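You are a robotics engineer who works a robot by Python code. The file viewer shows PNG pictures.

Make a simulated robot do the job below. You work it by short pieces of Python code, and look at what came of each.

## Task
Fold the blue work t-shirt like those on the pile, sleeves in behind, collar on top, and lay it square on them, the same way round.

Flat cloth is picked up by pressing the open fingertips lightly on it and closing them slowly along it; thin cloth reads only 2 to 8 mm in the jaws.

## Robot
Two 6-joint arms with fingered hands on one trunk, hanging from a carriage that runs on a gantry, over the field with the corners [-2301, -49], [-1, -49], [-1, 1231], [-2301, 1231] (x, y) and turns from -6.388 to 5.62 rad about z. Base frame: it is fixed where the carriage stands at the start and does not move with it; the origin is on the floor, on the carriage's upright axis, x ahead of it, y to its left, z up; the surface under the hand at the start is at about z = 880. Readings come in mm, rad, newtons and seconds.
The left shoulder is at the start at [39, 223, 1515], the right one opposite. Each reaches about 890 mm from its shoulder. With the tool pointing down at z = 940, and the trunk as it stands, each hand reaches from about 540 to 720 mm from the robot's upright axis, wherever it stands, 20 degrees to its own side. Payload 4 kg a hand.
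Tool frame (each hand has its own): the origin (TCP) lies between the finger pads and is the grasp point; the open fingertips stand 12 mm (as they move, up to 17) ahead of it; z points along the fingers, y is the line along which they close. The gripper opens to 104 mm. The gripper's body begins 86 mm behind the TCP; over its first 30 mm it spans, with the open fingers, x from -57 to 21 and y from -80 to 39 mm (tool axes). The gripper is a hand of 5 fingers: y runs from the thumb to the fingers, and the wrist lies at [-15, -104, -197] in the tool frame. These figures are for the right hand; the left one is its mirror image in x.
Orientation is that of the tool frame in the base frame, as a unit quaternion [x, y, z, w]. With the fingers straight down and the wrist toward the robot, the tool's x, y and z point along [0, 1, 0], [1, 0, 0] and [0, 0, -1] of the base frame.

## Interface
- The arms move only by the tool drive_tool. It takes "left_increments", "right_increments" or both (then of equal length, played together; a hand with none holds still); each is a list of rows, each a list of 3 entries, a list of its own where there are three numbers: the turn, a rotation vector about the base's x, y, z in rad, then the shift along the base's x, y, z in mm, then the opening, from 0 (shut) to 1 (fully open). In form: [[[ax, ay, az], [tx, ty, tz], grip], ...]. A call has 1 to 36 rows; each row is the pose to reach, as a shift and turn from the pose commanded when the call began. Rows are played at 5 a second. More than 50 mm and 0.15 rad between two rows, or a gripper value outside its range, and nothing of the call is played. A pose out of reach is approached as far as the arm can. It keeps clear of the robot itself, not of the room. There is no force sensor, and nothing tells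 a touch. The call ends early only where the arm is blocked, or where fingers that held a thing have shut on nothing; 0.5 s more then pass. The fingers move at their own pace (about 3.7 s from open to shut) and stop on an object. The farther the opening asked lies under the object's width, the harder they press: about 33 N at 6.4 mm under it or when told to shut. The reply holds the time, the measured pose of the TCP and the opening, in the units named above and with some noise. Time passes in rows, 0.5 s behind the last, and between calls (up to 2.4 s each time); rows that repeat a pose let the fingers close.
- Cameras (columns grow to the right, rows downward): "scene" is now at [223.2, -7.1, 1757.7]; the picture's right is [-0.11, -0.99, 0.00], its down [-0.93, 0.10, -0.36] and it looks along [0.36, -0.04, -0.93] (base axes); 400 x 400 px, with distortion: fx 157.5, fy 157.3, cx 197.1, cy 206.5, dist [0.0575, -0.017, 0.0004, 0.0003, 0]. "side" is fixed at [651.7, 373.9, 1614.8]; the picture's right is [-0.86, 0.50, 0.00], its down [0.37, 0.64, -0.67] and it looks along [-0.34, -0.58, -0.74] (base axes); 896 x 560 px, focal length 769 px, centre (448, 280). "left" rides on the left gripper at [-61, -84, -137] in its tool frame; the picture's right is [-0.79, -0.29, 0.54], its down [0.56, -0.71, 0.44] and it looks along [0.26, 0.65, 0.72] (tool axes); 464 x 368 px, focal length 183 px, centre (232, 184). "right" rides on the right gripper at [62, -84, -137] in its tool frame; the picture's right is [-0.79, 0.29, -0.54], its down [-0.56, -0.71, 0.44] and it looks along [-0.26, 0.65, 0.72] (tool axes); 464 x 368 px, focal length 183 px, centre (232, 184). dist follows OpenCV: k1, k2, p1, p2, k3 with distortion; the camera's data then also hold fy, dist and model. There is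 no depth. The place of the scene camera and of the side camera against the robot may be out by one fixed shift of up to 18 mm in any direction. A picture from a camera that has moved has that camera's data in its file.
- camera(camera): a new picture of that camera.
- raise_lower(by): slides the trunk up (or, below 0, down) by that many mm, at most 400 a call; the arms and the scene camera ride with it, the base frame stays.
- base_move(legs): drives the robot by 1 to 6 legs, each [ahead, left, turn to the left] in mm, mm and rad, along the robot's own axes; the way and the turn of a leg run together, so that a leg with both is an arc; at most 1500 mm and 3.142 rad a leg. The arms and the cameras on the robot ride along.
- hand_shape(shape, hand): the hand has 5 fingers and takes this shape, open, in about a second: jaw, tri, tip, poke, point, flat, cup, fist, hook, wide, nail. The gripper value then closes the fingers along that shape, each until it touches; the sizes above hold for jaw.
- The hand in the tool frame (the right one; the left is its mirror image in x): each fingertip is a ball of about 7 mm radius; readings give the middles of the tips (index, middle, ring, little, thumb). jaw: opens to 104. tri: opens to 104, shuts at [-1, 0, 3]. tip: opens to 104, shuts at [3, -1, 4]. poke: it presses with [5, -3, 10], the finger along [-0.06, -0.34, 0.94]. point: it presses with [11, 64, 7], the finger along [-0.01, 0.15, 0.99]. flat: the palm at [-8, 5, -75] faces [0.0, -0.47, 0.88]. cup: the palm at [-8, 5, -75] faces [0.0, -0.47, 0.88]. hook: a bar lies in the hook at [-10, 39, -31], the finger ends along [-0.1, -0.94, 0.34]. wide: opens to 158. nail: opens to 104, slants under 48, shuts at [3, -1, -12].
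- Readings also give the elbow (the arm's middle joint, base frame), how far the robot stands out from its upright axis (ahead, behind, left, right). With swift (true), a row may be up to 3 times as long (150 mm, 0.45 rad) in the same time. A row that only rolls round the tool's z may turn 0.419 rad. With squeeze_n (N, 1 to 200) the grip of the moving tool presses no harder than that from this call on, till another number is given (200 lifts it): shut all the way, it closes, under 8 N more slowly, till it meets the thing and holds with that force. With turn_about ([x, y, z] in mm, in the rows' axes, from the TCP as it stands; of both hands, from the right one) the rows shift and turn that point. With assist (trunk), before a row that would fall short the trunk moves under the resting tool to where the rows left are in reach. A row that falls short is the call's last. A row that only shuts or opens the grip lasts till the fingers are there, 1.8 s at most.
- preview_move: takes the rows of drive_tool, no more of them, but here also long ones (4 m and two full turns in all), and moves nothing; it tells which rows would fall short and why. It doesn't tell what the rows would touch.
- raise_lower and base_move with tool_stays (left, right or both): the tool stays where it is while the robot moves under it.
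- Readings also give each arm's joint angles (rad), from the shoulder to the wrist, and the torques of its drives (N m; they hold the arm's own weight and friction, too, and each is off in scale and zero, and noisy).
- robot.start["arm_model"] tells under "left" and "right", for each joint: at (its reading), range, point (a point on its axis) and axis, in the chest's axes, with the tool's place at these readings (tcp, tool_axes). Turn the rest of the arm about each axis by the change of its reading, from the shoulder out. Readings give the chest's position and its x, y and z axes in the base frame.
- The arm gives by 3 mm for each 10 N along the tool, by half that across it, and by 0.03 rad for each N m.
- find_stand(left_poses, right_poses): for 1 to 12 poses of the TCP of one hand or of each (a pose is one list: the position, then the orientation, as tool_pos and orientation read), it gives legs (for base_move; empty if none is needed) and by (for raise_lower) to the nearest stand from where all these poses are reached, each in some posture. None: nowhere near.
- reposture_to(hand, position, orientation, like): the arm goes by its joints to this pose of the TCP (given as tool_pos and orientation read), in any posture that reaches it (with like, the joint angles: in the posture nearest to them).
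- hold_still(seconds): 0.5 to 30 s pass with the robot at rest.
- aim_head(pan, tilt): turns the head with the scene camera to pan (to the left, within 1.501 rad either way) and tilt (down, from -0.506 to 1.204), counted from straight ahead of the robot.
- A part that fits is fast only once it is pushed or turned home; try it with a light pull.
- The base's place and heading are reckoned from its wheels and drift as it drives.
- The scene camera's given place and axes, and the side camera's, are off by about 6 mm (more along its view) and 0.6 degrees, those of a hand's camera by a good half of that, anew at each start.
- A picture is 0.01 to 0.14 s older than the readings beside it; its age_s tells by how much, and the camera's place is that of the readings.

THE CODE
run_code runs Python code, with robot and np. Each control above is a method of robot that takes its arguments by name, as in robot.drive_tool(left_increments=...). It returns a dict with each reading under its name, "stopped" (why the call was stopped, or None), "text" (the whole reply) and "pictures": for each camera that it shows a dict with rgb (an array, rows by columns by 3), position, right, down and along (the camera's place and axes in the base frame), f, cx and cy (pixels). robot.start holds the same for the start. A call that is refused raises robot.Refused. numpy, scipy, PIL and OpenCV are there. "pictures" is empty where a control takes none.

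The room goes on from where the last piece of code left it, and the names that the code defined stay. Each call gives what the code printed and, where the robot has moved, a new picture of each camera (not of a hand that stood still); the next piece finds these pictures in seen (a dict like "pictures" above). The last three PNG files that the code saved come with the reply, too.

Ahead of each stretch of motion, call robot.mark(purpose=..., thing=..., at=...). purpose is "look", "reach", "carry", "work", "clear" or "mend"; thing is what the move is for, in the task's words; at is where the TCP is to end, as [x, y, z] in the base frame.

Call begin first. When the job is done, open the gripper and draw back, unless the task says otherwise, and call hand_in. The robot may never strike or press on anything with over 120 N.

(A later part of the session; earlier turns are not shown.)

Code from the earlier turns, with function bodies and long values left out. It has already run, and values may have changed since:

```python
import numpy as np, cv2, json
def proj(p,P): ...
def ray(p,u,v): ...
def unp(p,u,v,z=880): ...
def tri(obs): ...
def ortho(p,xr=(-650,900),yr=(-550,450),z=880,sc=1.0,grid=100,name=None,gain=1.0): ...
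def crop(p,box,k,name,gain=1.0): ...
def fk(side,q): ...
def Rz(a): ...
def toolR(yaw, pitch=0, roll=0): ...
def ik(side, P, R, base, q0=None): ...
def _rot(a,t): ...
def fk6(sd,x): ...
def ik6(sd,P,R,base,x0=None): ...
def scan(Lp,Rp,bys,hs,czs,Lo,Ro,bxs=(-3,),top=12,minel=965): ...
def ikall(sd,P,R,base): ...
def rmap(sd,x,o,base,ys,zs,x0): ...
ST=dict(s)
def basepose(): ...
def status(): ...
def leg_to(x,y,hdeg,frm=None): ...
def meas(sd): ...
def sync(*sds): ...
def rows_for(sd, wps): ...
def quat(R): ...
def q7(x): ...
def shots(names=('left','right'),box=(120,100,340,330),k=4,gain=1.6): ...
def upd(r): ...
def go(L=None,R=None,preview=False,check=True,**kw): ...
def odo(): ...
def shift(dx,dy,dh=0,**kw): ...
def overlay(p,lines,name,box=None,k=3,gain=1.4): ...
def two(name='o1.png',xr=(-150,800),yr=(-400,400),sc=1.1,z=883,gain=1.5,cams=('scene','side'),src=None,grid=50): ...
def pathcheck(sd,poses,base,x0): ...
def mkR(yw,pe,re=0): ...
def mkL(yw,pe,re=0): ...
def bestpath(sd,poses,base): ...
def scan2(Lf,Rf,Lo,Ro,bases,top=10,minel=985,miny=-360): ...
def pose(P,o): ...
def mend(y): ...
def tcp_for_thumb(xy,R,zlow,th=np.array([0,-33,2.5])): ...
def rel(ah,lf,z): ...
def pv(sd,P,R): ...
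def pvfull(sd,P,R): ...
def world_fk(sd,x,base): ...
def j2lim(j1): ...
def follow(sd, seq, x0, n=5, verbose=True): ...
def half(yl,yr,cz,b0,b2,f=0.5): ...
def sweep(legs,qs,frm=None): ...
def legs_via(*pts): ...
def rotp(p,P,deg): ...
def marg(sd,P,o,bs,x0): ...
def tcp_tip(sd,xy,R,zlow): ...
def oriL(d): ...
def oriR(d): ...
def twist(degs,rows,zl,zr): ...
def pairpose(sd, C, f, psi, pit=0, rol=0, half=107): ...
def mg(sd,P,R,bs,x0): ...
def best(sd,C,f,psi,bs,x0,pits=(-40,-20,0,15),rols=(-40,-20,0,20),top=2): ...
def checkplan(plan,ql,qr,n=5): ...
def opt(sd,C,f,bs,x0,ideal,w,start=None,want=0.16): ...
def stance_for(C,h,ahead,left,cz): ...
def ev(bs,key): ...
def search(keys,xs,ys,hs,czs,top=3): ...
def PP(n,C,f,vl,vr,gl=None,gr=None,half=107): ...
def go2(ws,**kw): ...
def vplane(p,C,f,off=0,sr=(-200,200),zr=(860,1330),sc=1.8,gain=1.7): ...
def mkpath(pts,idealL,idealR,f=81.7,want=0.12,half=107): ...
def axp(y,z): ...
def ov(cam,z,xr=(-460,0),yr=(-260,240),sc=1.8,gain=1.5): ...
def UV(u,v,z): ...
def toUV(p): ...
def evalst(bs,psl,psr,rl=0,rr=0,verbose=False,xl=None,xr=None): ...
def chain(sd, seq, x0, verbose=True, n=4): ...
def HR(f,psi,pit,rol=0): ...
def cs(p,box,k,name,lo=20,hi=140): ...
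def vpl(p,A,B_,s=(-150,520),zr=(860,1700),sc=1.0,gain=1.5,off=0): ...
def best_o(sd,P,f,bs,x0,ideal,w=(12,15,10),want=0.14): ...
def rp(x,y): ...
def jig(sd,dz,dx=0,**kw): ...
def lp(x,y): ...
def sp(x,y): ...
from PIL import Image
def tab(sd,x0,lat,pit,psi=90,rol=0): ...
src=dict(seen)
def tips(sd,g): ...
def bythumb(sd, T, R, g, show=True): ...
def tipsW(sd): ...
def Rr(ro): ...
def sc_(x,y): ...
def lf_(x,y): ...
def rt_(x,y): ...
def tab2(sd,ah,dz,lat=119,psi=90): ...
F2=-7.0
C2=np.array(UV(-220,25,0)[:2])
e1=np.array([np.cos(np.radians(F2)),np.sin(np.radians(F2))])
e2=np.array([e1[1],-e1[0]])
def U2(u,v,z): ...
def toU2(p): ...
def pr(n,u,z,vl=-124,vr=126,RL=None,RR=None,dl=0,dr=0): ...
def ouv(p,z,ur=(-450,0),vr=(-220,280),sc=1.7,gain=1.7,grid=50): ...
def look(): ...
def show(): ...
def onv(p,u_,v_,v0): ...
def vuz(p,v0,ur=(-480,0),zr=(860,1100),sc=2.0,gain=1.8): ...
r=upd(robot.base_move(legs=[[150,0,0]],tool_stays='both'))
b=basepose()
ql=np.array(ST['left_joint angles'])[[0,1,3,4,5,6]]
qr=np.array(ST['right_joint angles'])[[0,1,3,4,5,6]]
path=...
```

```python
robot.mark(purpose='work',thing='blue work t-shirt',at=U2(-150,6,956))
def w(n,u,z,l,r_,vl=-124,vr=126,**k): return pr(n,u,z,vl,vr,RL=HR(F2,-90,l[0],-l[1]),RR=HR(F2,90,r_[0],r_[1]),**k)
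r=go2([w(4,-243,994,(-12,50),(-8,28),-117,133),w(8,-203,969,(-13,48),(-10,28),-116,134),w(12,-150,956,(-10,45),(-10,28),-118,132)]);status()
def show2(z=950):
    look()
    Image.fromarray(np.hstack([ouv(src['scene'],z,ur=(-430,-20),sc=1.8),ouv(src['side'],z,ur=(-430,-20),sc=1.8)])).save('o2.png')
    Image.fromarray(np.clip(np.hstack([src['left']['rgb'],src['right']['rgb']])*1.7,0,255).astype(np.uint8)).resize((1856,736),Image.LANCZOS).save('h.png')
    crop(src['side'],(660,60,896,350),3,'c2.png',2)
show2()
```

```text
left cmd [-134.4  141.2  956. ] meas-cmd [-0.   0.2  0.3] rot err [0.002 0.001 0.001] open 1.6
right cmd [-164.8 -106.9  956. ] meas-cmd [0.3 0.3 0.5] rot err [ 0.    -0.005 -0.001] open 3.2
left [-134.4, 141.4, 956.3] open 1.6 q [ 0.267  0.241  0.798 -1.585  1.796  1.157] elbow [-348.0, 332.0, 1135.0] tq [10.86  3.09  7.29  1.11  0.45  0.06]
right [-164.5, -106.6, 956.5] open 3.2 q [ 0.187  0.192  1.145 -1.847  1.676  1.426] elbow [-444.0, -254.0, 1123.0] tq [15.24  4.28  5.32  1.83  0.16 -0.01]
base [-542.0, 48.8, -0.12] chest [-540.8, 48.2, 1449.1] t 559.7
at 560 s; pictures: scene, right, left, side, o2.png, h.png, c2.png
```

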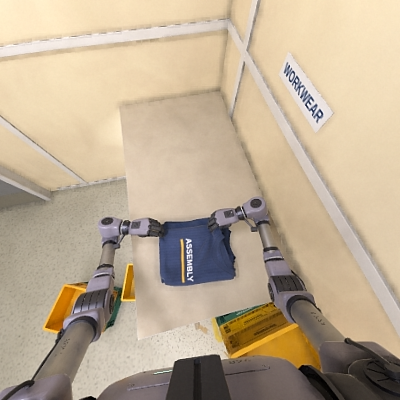

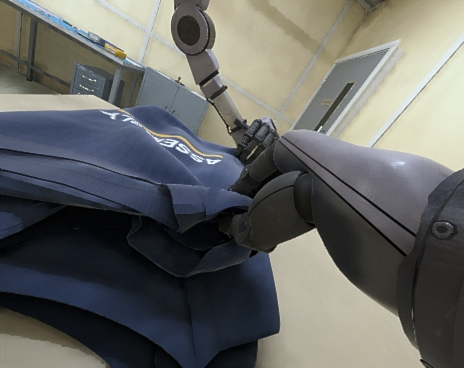

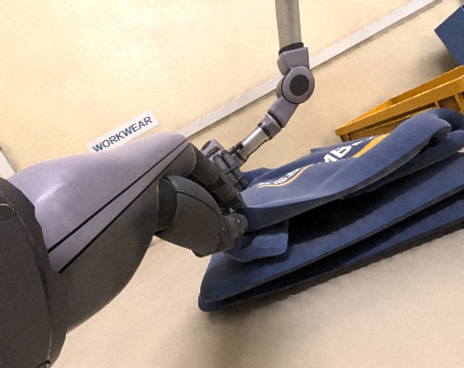

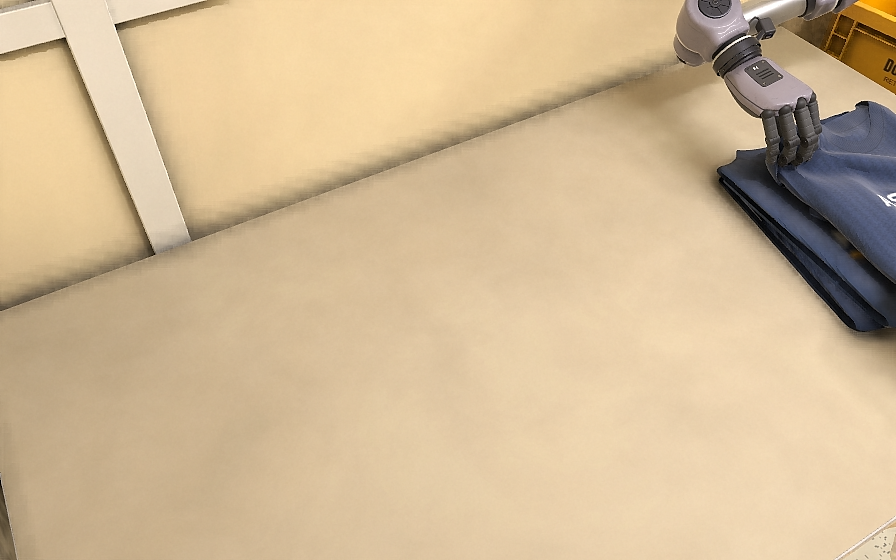

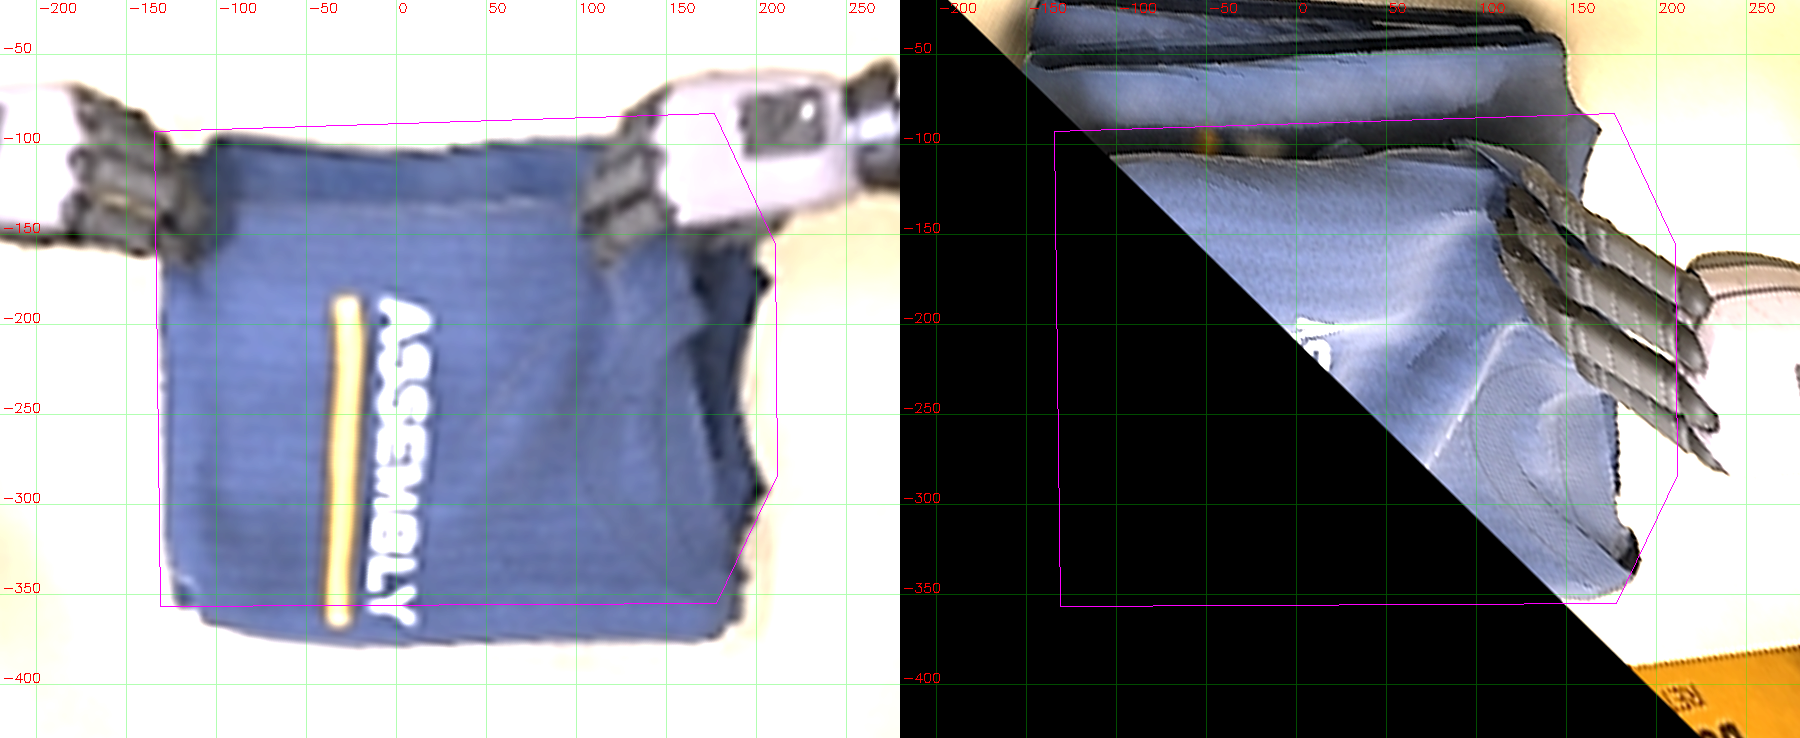

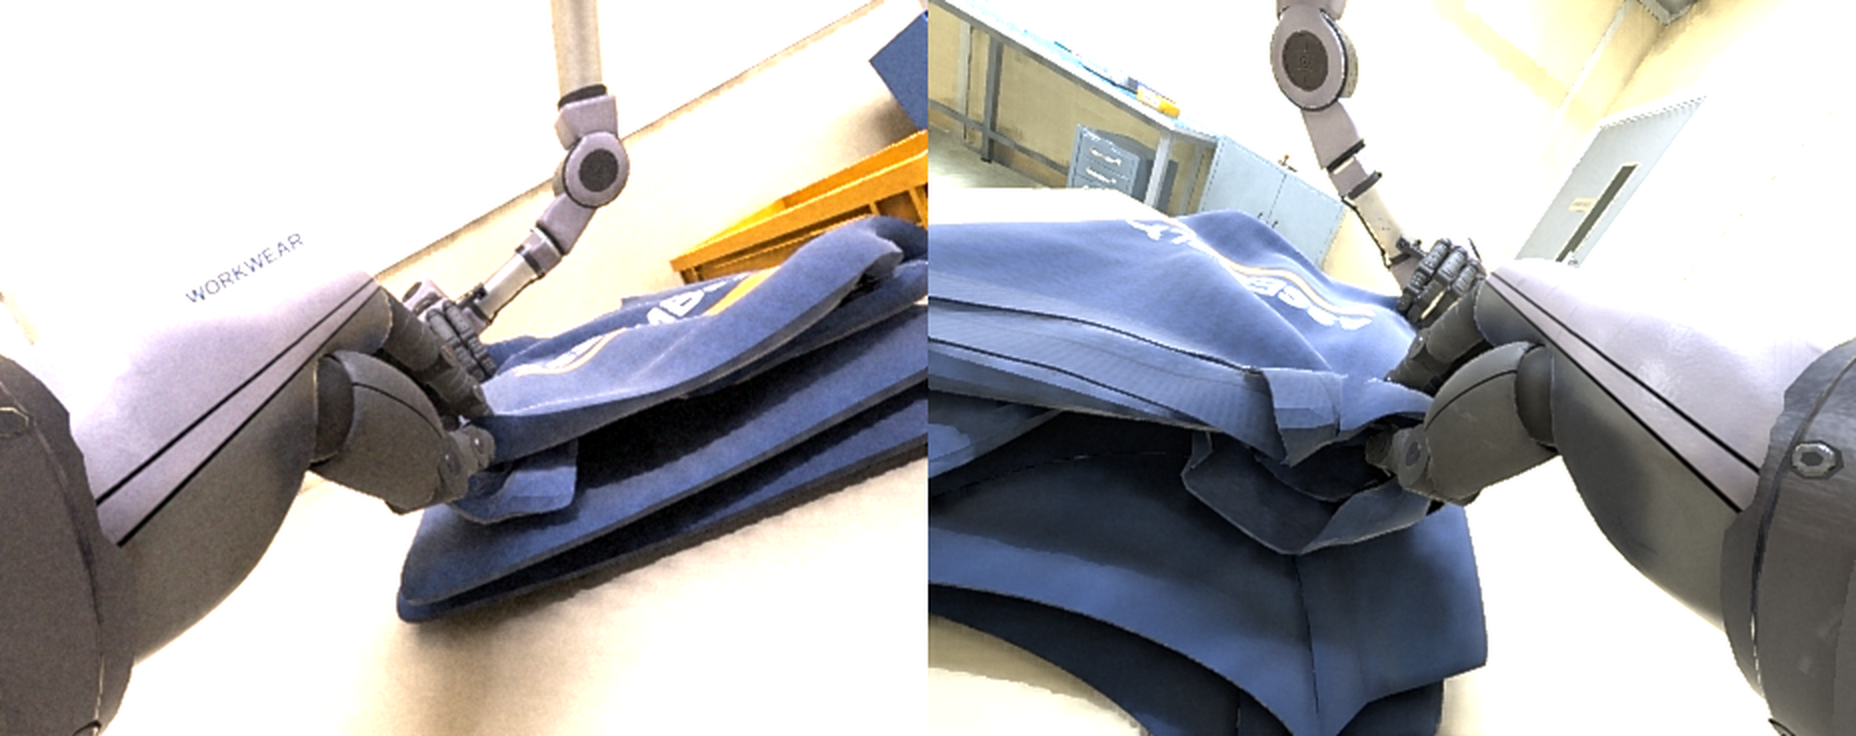

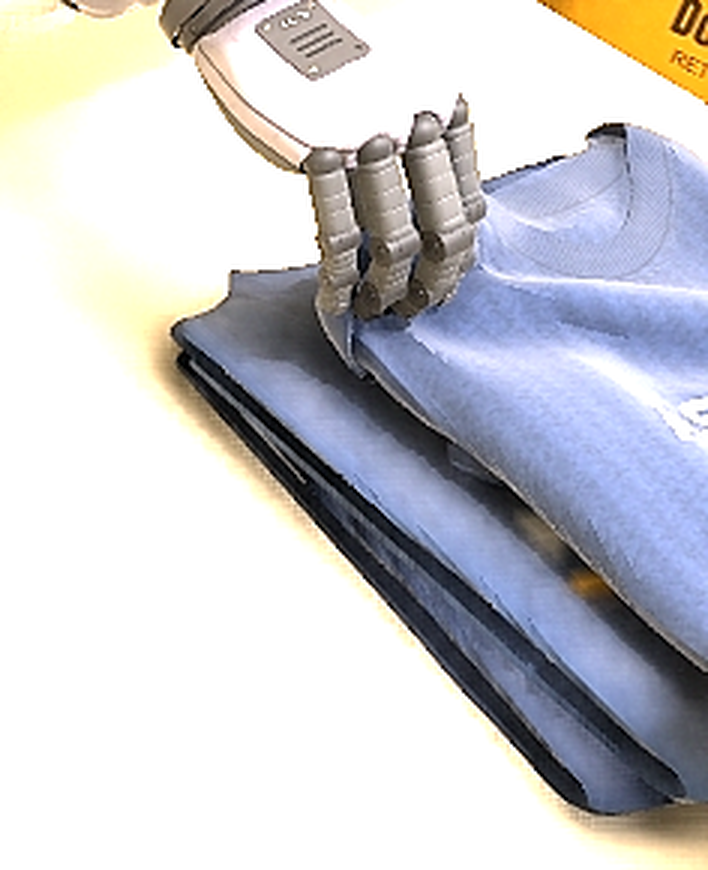

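```python
robot.mark(purpose='work',thing='blue work t-shirt',at=U2(-107,6,946))
r=go2([w(3,-125,953,(-9,44),(-8,31),-119,133),w(6,-107,946,(-6,42),(-5,33),-120,134)]);status()
show2(945)
```

```text
left cmd [-91.4 137.9 946. ] meas-cmd [ 0.1  0.3 -0.2] rot err [ 0.001 -0.003  0.002] open 1.6
right cmd [-122.4 -114.2  946. ] meas-cmd [-0.2  0.6  0.2] rot err [-0.006  0.001  0.003] open 3.2
left [-91.3, 138.2, 945.8] open 1.6 q [ 0.38   0.234  0.644 -1.639  1.728  1.07 ] elbow [-313.0, 325.0, 1149.0] tq [13.2   2.76  7.45  1.03  0.55  0.02]
right [-122.6, -113.6, 946.2] open 3.2 q [ 0.293  0.185  0.915 -1.777  1.621  1.251] elbow [-409.0, -256.0, 1134.0] tq [16.6   4.12  4.81  1.69  0.12 -0.01]
base [-542.0, 48.8, -0.12] chest [-540.8, 48.2, 1449.1] t 561.7
at 562 s; pictures: scene, right, left, side, o2.png, h.png, c2.png
```

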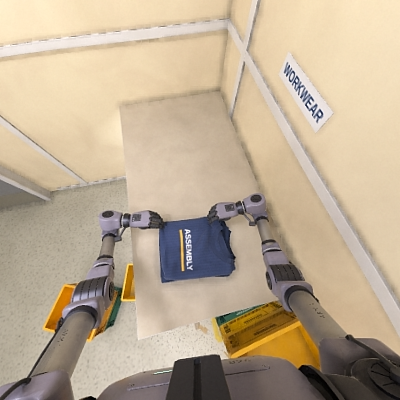

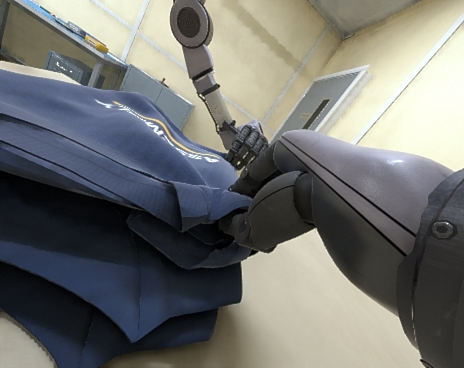

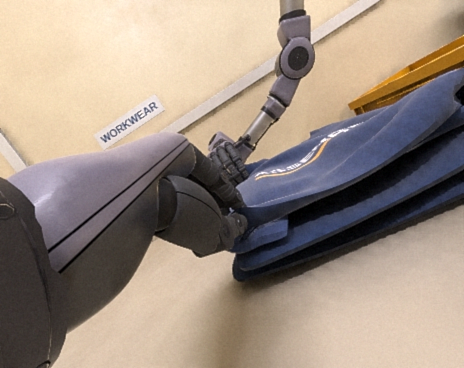

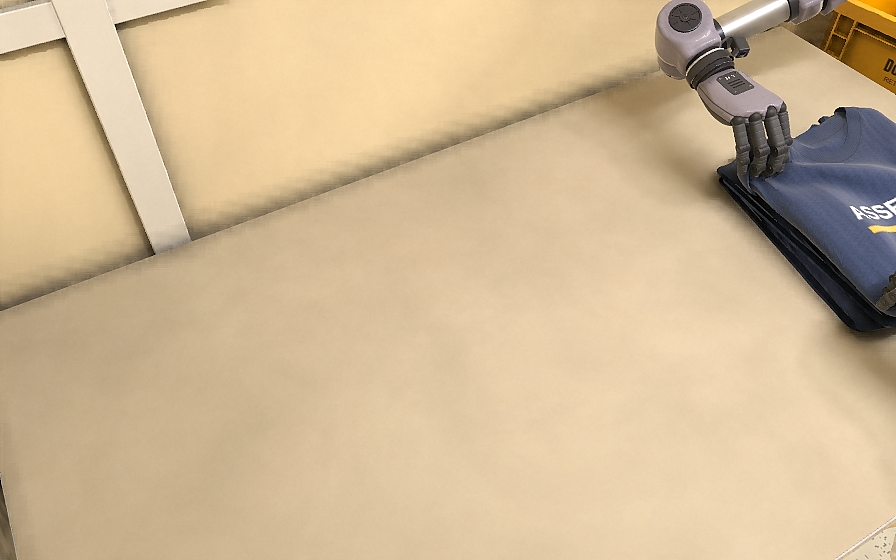

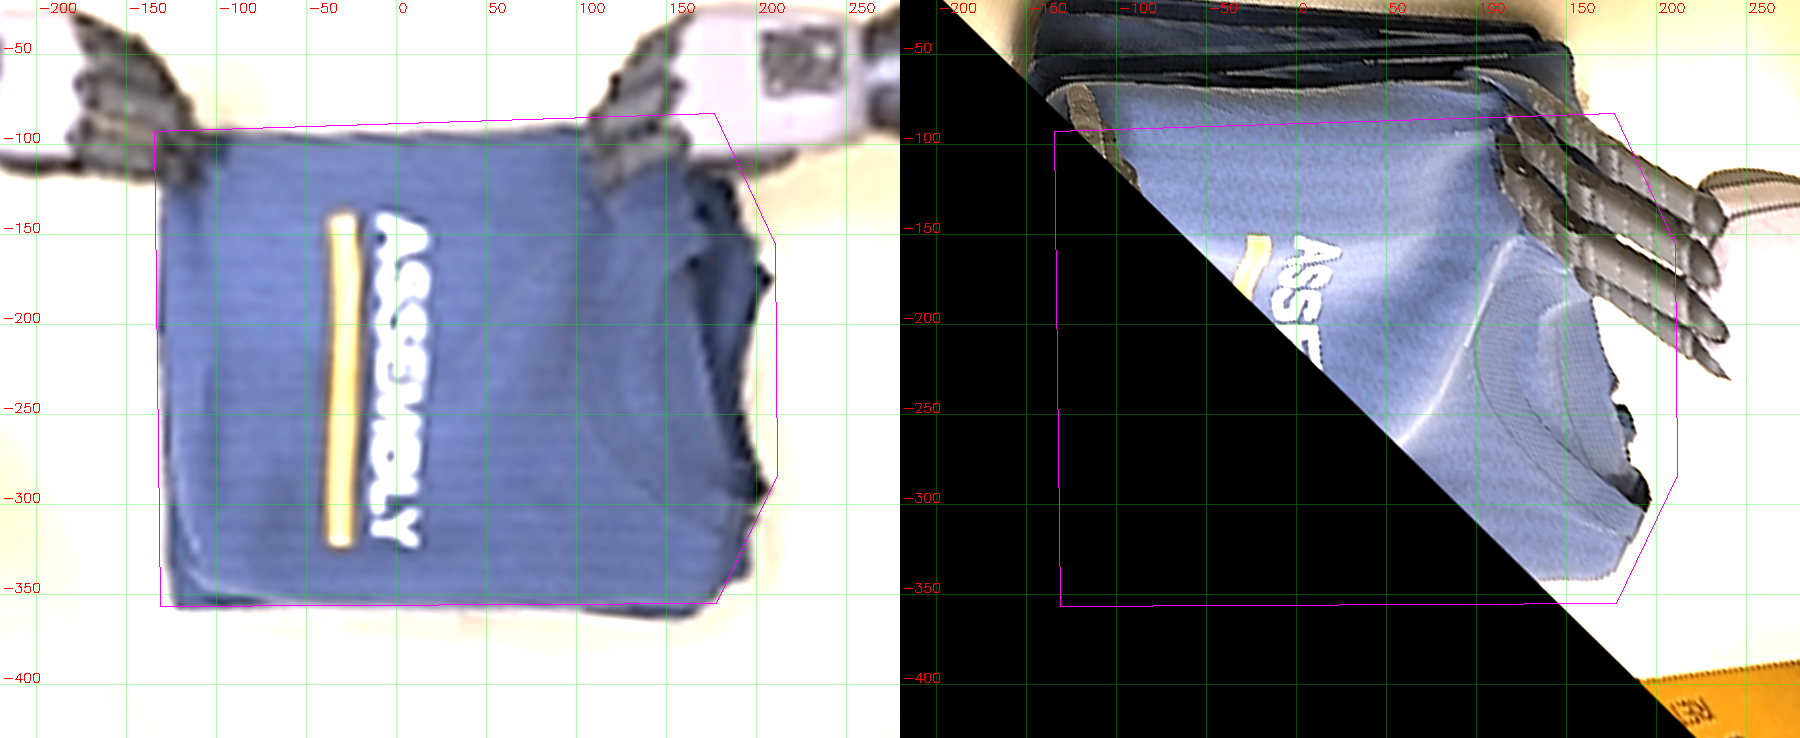

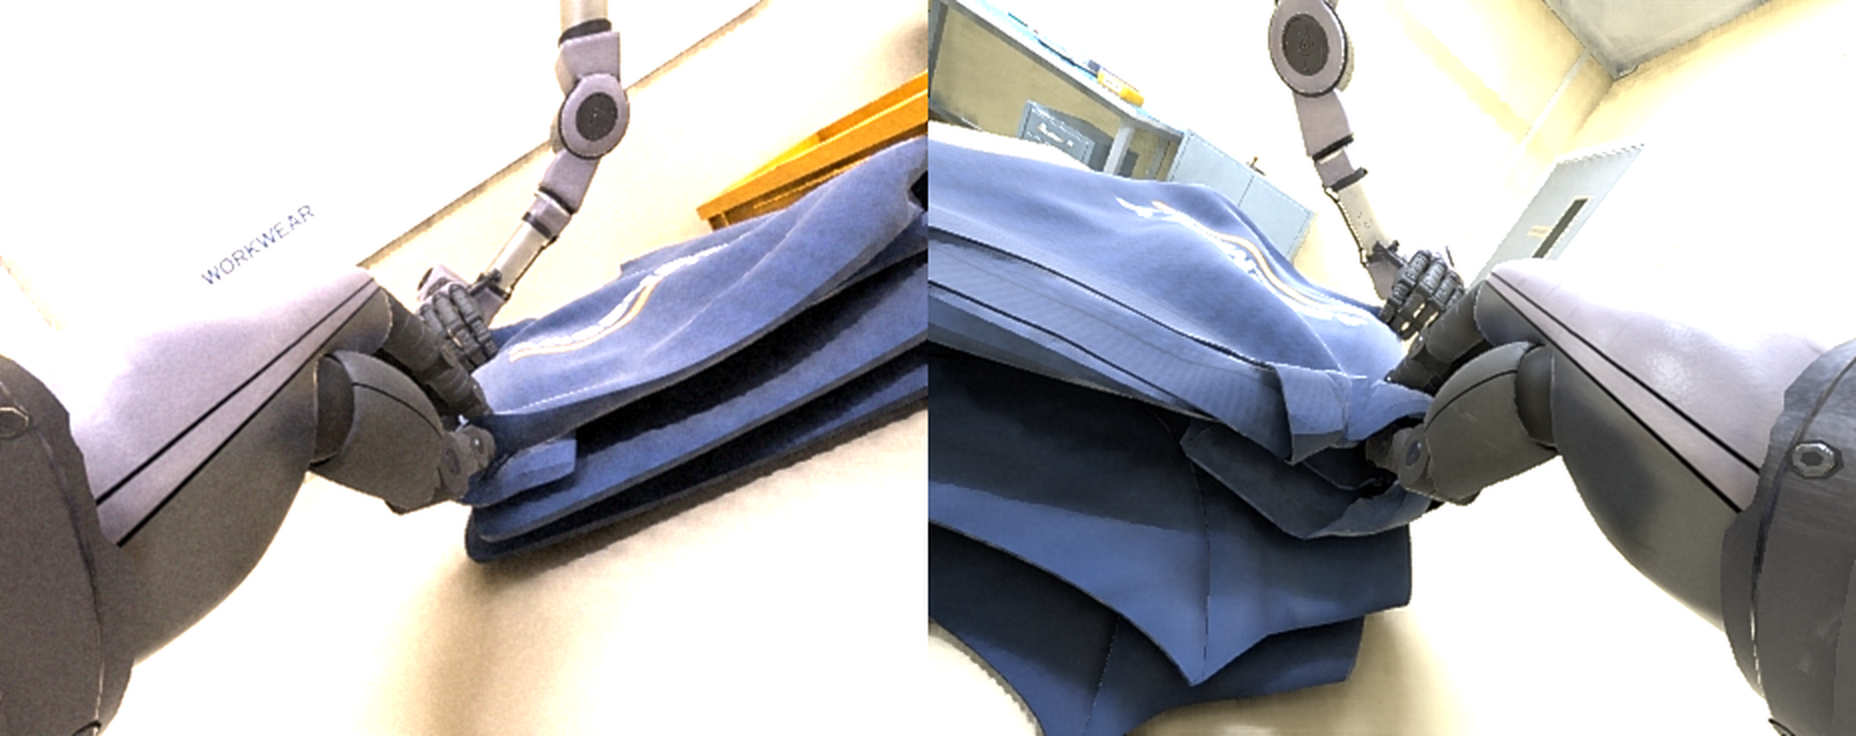

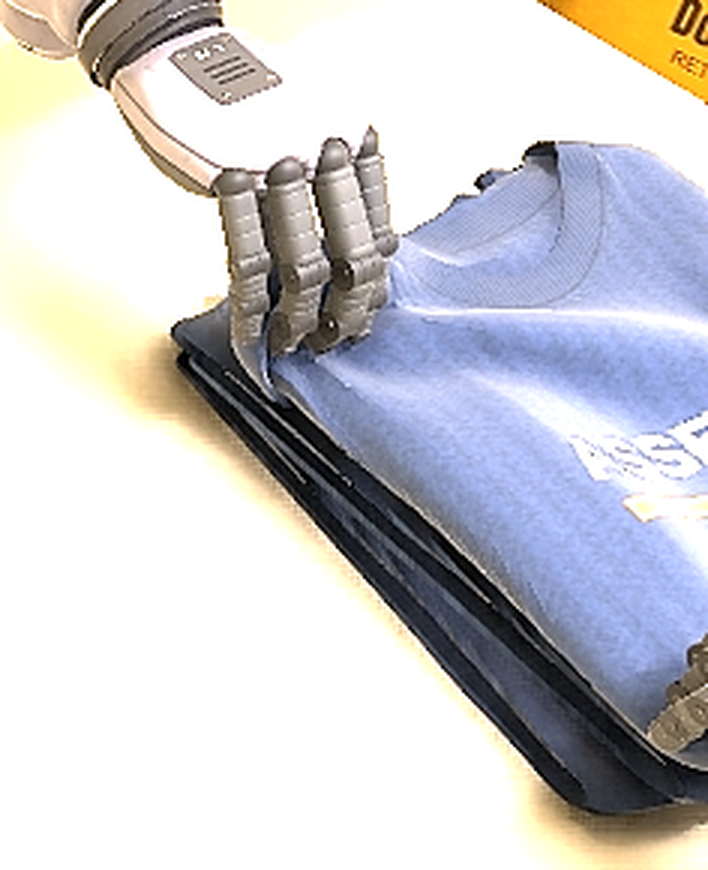

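```python
def byindex(sd,T,R,g,show=True):
    th,ix,mi=tips(sd,g);P=np.array(T,float)+[0,0,7]-R@ix
    if show: print(sd,'g',g,'TCP',toU2(P),'thumb',toU2(P+R@th-[0,0,7]),'middle',toU2(P+R@mi-[0,0,7]))
    return P
print([toU2(t) for t in tipsW('right')],[toU2(t) for t in tipsW('left')])
W=[]
for n,v,z,g,pit,ro in ((5,126,938,0.22,-3,24),(8,138,932,0.25,0,11),(11,158,927,0.25,0,1),(14,184,927,0.25,0,-3),(16,200,945,0.25,3,-3),(20,212,1020,0.3,10,0)):
    R=HR(F2,90,pit,ro);W.append((n,byindex('right',U2(-114,v,z),R,g),R,g))
qr=np.array(ST['right_joint angles'])[[0,1,3,4,5,6]];b=basepose()
m,_=chain('right',[(w_[1],w_[2],b) for w_ in W],qr)
robot.mark(purpose='clear',thing='blue work t-shirt',at=[float(v) for v in W[-1][1]])
if min(m)>0.1:
    r=go(R=W);status();show2(945)
```

```text
[array([-114.,  122.,  942.]), array([-97., 123., 941.]), array([-83., 130., 940.]), array([-62., 134., 949.]), array([-108.,  137.,  936.])] [array([-114., -108.,  944.]), array([ -97., -110.,  942.]), array([ -82., -115.,  938.]), array([ -62., -122.,  947.]), array([-107., -121.,  938.])]
right g 0.22 TCP [-107.  144.  941.] thumb [-107.  161.  923.] middle [-97. 125. 937.]
right g 0.25 TCP [-107.  158.  939.] thumb [-107.  178.  925.] middle [-97. 138. 932.]
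right g 0.25 TCP [-107.  178.  938.] thumb [-107.  199.  928.] middle [-97. 158. 927.]
right g 0.25 TCP [-107.  204.  939.] thumb [-107.  225.  930.] middle [-97. 184. 927.]
right g 0.25 TCP [-107.  220.  957.] thumb [-107.  241.  949.] middle [-97. 199. 946.]
right g 0.3 TCP [-107.  235. 1032.] thumb [-107.  258. 1023.] middle [ -97.  211. 1023.]
r [-123. -124.  941.] [-541.   48.   -7. 1449.] m 0.43 [ 0.25  0.2   1.06 -1.9   1.57  1.34] elb [-423. -259. 1130.] miny -301
r [-125. -138.  939.] [-541.   48.   -7. 1449.] m 0.44 [ 0.21  0.2   1.26 -2.11  1.55  1.46] elb [-438. -259. 1126.] miny -282
r [-127. -158.  938.] [-541.   48.   -7. 1449.] m 0.41 [ 0.21  0.2   1.35 -2.28  1.59  1.54] elb [-438. -259. 1126.] miny -281
r [-131. -183.  939.] [-541.   48.   -7. 1449.] m 0.39 [ 0.21  0.24  1.38 -2.31  1.61  1.55] elb [-439. -272. 1129.] miny -295
r [-133. -199.  957.] [-541.   48.   -7. 1449.] m 0.39 [ 0.19  0.3   1.46 -2.25  1.61  1.56] elb [-450. -289. 1131.] miny -312
r [-135. -214. 1032.] [-541.   48.   -7. 1449.] m 0.39 [ 0.16  0.43  1.67 -2.07  1.6   1.65] elb [-466. -329. 1145.] miny -349
right cmd [-134.9 -213.9 1032.3] meas-cmd [-0.1  0.2  0.5] rot err [-0.003  0.002 -0.001] open 30.8
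left [-91.0, 138.2, 946.1] open 1.6 q [ 0.379  0.234  0.644 -1.637  1.728  1.072] elbow [-314.0, 325.0, 1149.0] tq [12.54  2.68  7.52  1.09  0.57  0.03]
right [-135.0, -213.7, 1032.8] open 30.8 q [ 0.159  0.426  1.67  -2.073  1.606  1.651] elbow [-466.1, -329.0, 1145.0] tq [13.79  8.35  4.87  1.91 -0.11 -0.06]
base [-542.0, 48.8, -0.12] chest [-540.6, 48.3, 1449.1] t 566.6
at 567 s; pictures: scene, right, side, o2.png, h.png, c2.png
```

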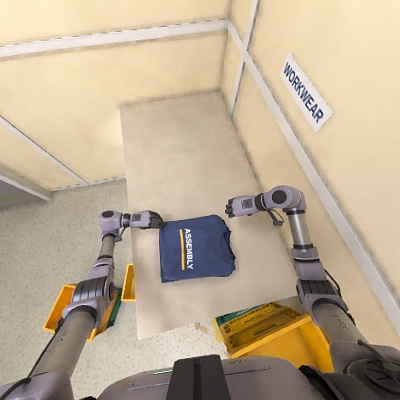

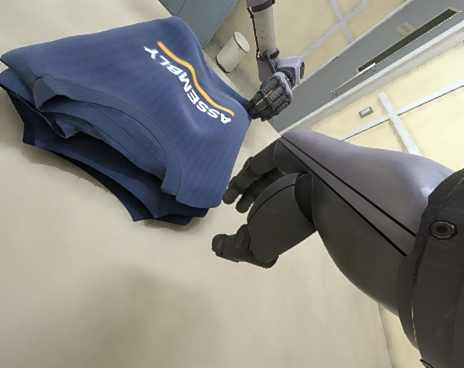

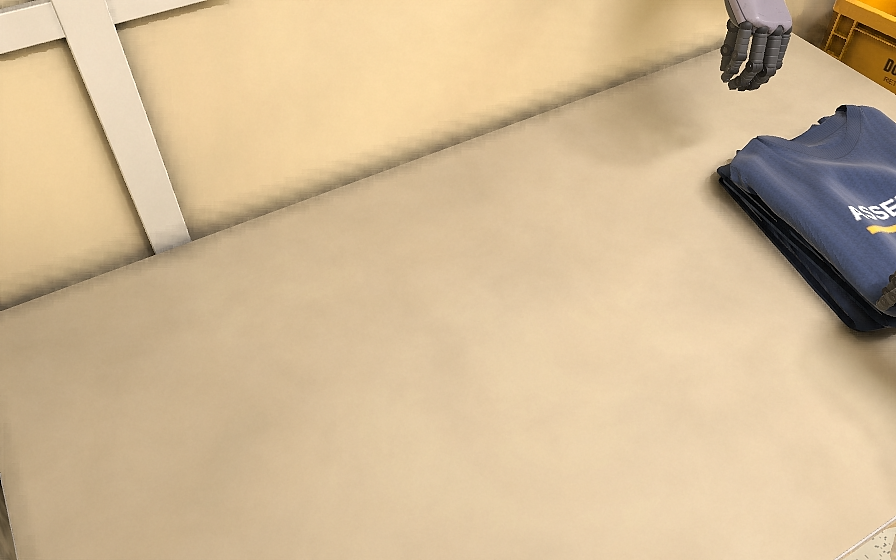

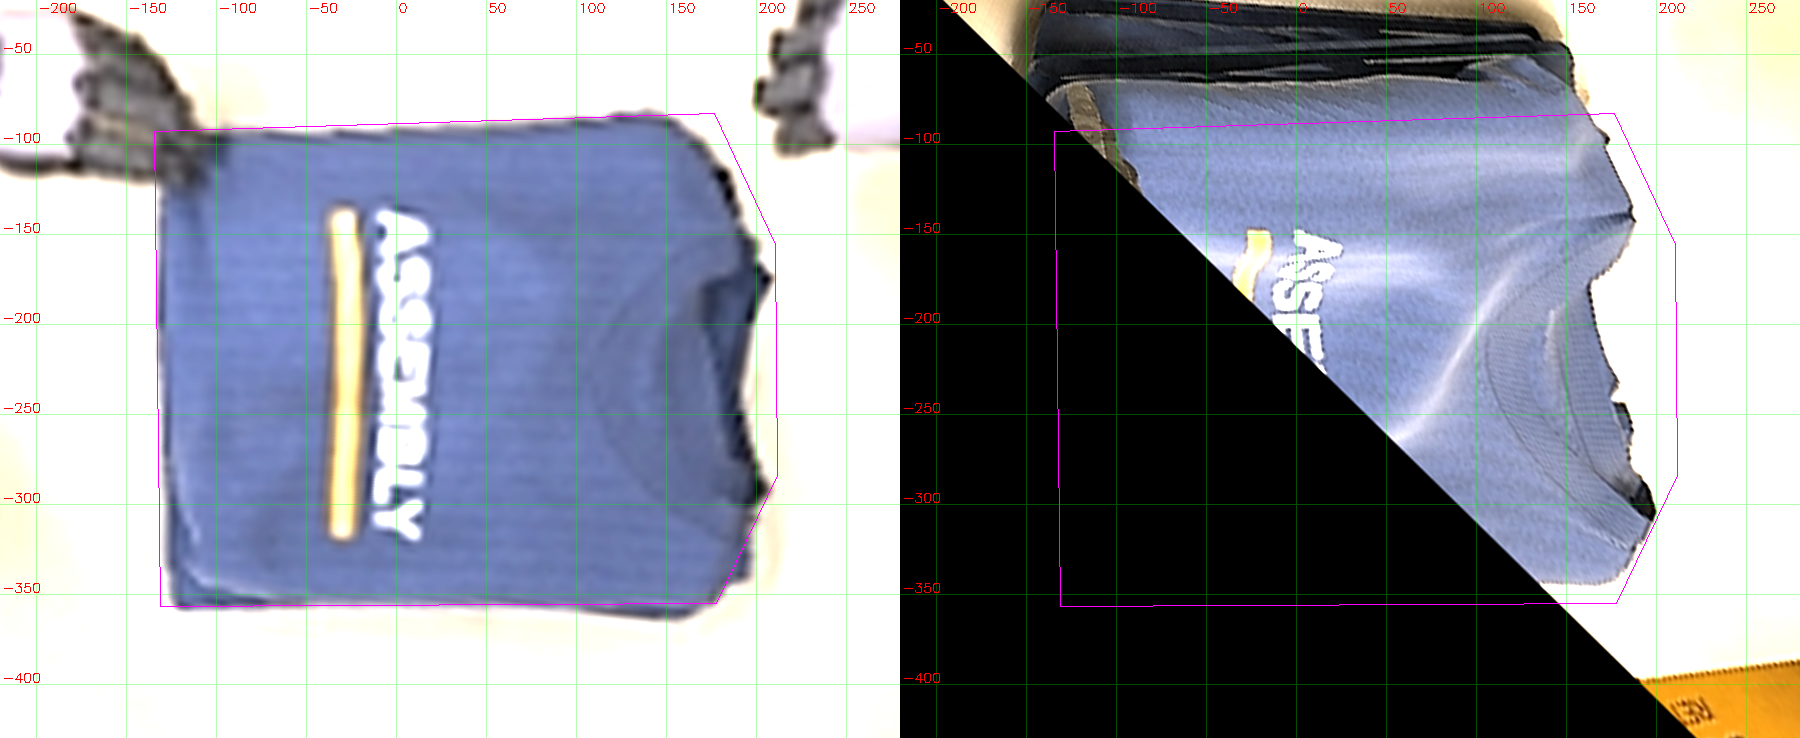

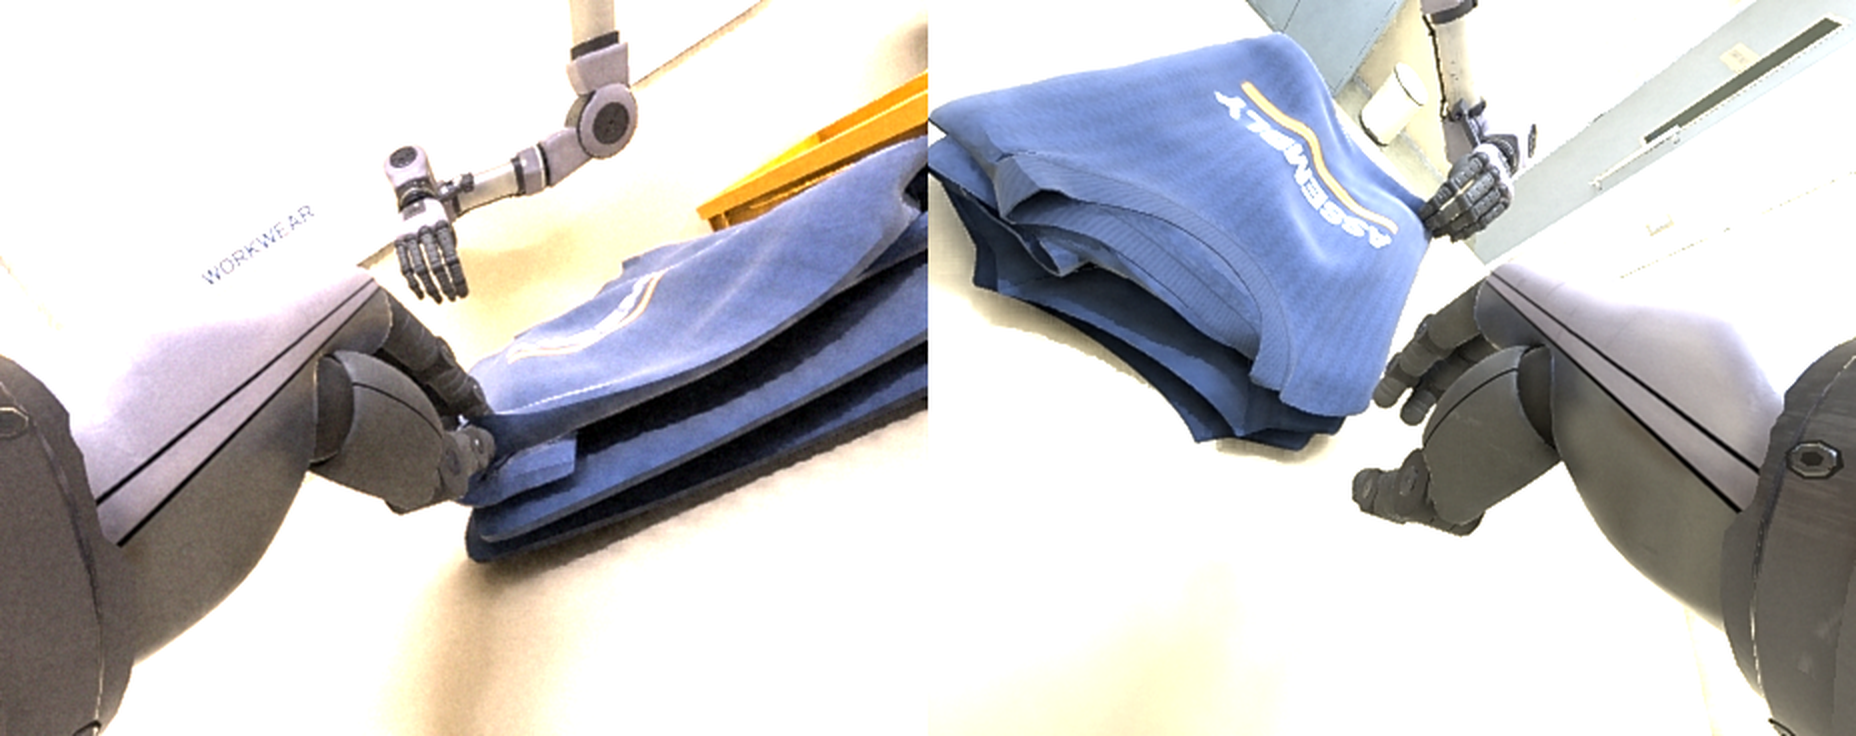

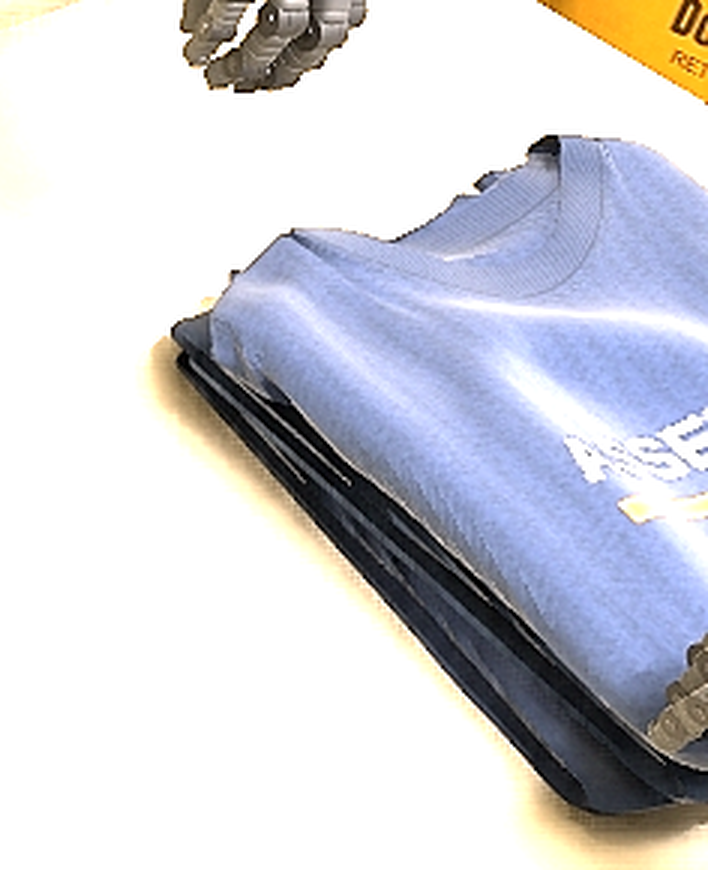

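```python
W=[]
for n,v,z,g,pit,ro in ((5,-112,943,0.2,-3,26),(8,-126,940,0.22,0,17),(11,-150,941,0.22,0,12),(13,-168,958,0.25,3,8),(18,-195,1030,0.3,10,2)):
    R=HR(F2,-90,pit,-ro);W.append((n,byindex('left',U2(-114,v,z),R,g),R,g))
ql=np.array(ST['left_joint angles'])[[0,1,3,4,5,6]];b=basepose()
m,_=chain('left',[(w_[1],w_[2],b) for w_ in W],ql,verbose=False);print(m)
robot.mark(purpose='clear',thing='blue work t-shirt',at=[float(v) for v in W[-1][1]])
if min(m)>0.1:
    r=go(L=W);status();show2(945)
```

```text
left g 0.2 TCP [-107. -129.  946.] thumb [-107. -144.  928.] middle [ -97. -111.  942.]
left g 0.22 TCP [-107. -145.  945.] thumb [-107. -162.  930.] middle [ -97. -126.  940.]
left g 0.22 TCP [-107. -169.  948.] thumb [-107. -187.  934.] middle [ -97. -150.  941.]
left g 0.25 TCP [-107. -188.  967.] thumb [-107. -209.  954.] middle [ -97. -168.  959.]
left g 0.3 TCP [-107. -218. 1041.] thumb [-107. -241. 1031.] middle [ -97. -195. 1033.]
[0.4, 0.41, 0.43, 0.43, 0.43]
left cmd [ -79.8  235.  1041.5] meas-cmd [ 0.3 -0.4 -0.1] rot err [-0.     0.004  0.   ] open 32.0
left [-79.5, 234.6, 1041.4] open 32.0 q [ 0.162  0.518  1.621 -1.943  1.58   1.616] elbow [-376.0, 425.0, 1159.0] tq [10.79  5.11  7.38  1.35 -0.11 -0.01]
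right [-135.1, -214.0, 1032.4] open 30.8 q [ 0.159  0.426  1.669 -2.072  1.607  1.649] elbow [-466.0, -329.0, 1144.0] tq [14.7   7.49  5.13  1.8  -0.1  -0.03]
base [-542.0, 48.8, -0.12] chest [-540.7, 48.1, 1449.1] t 570.6
at 571 s; pictures: scene, left, side, o2.png, h.png, c2.png
```

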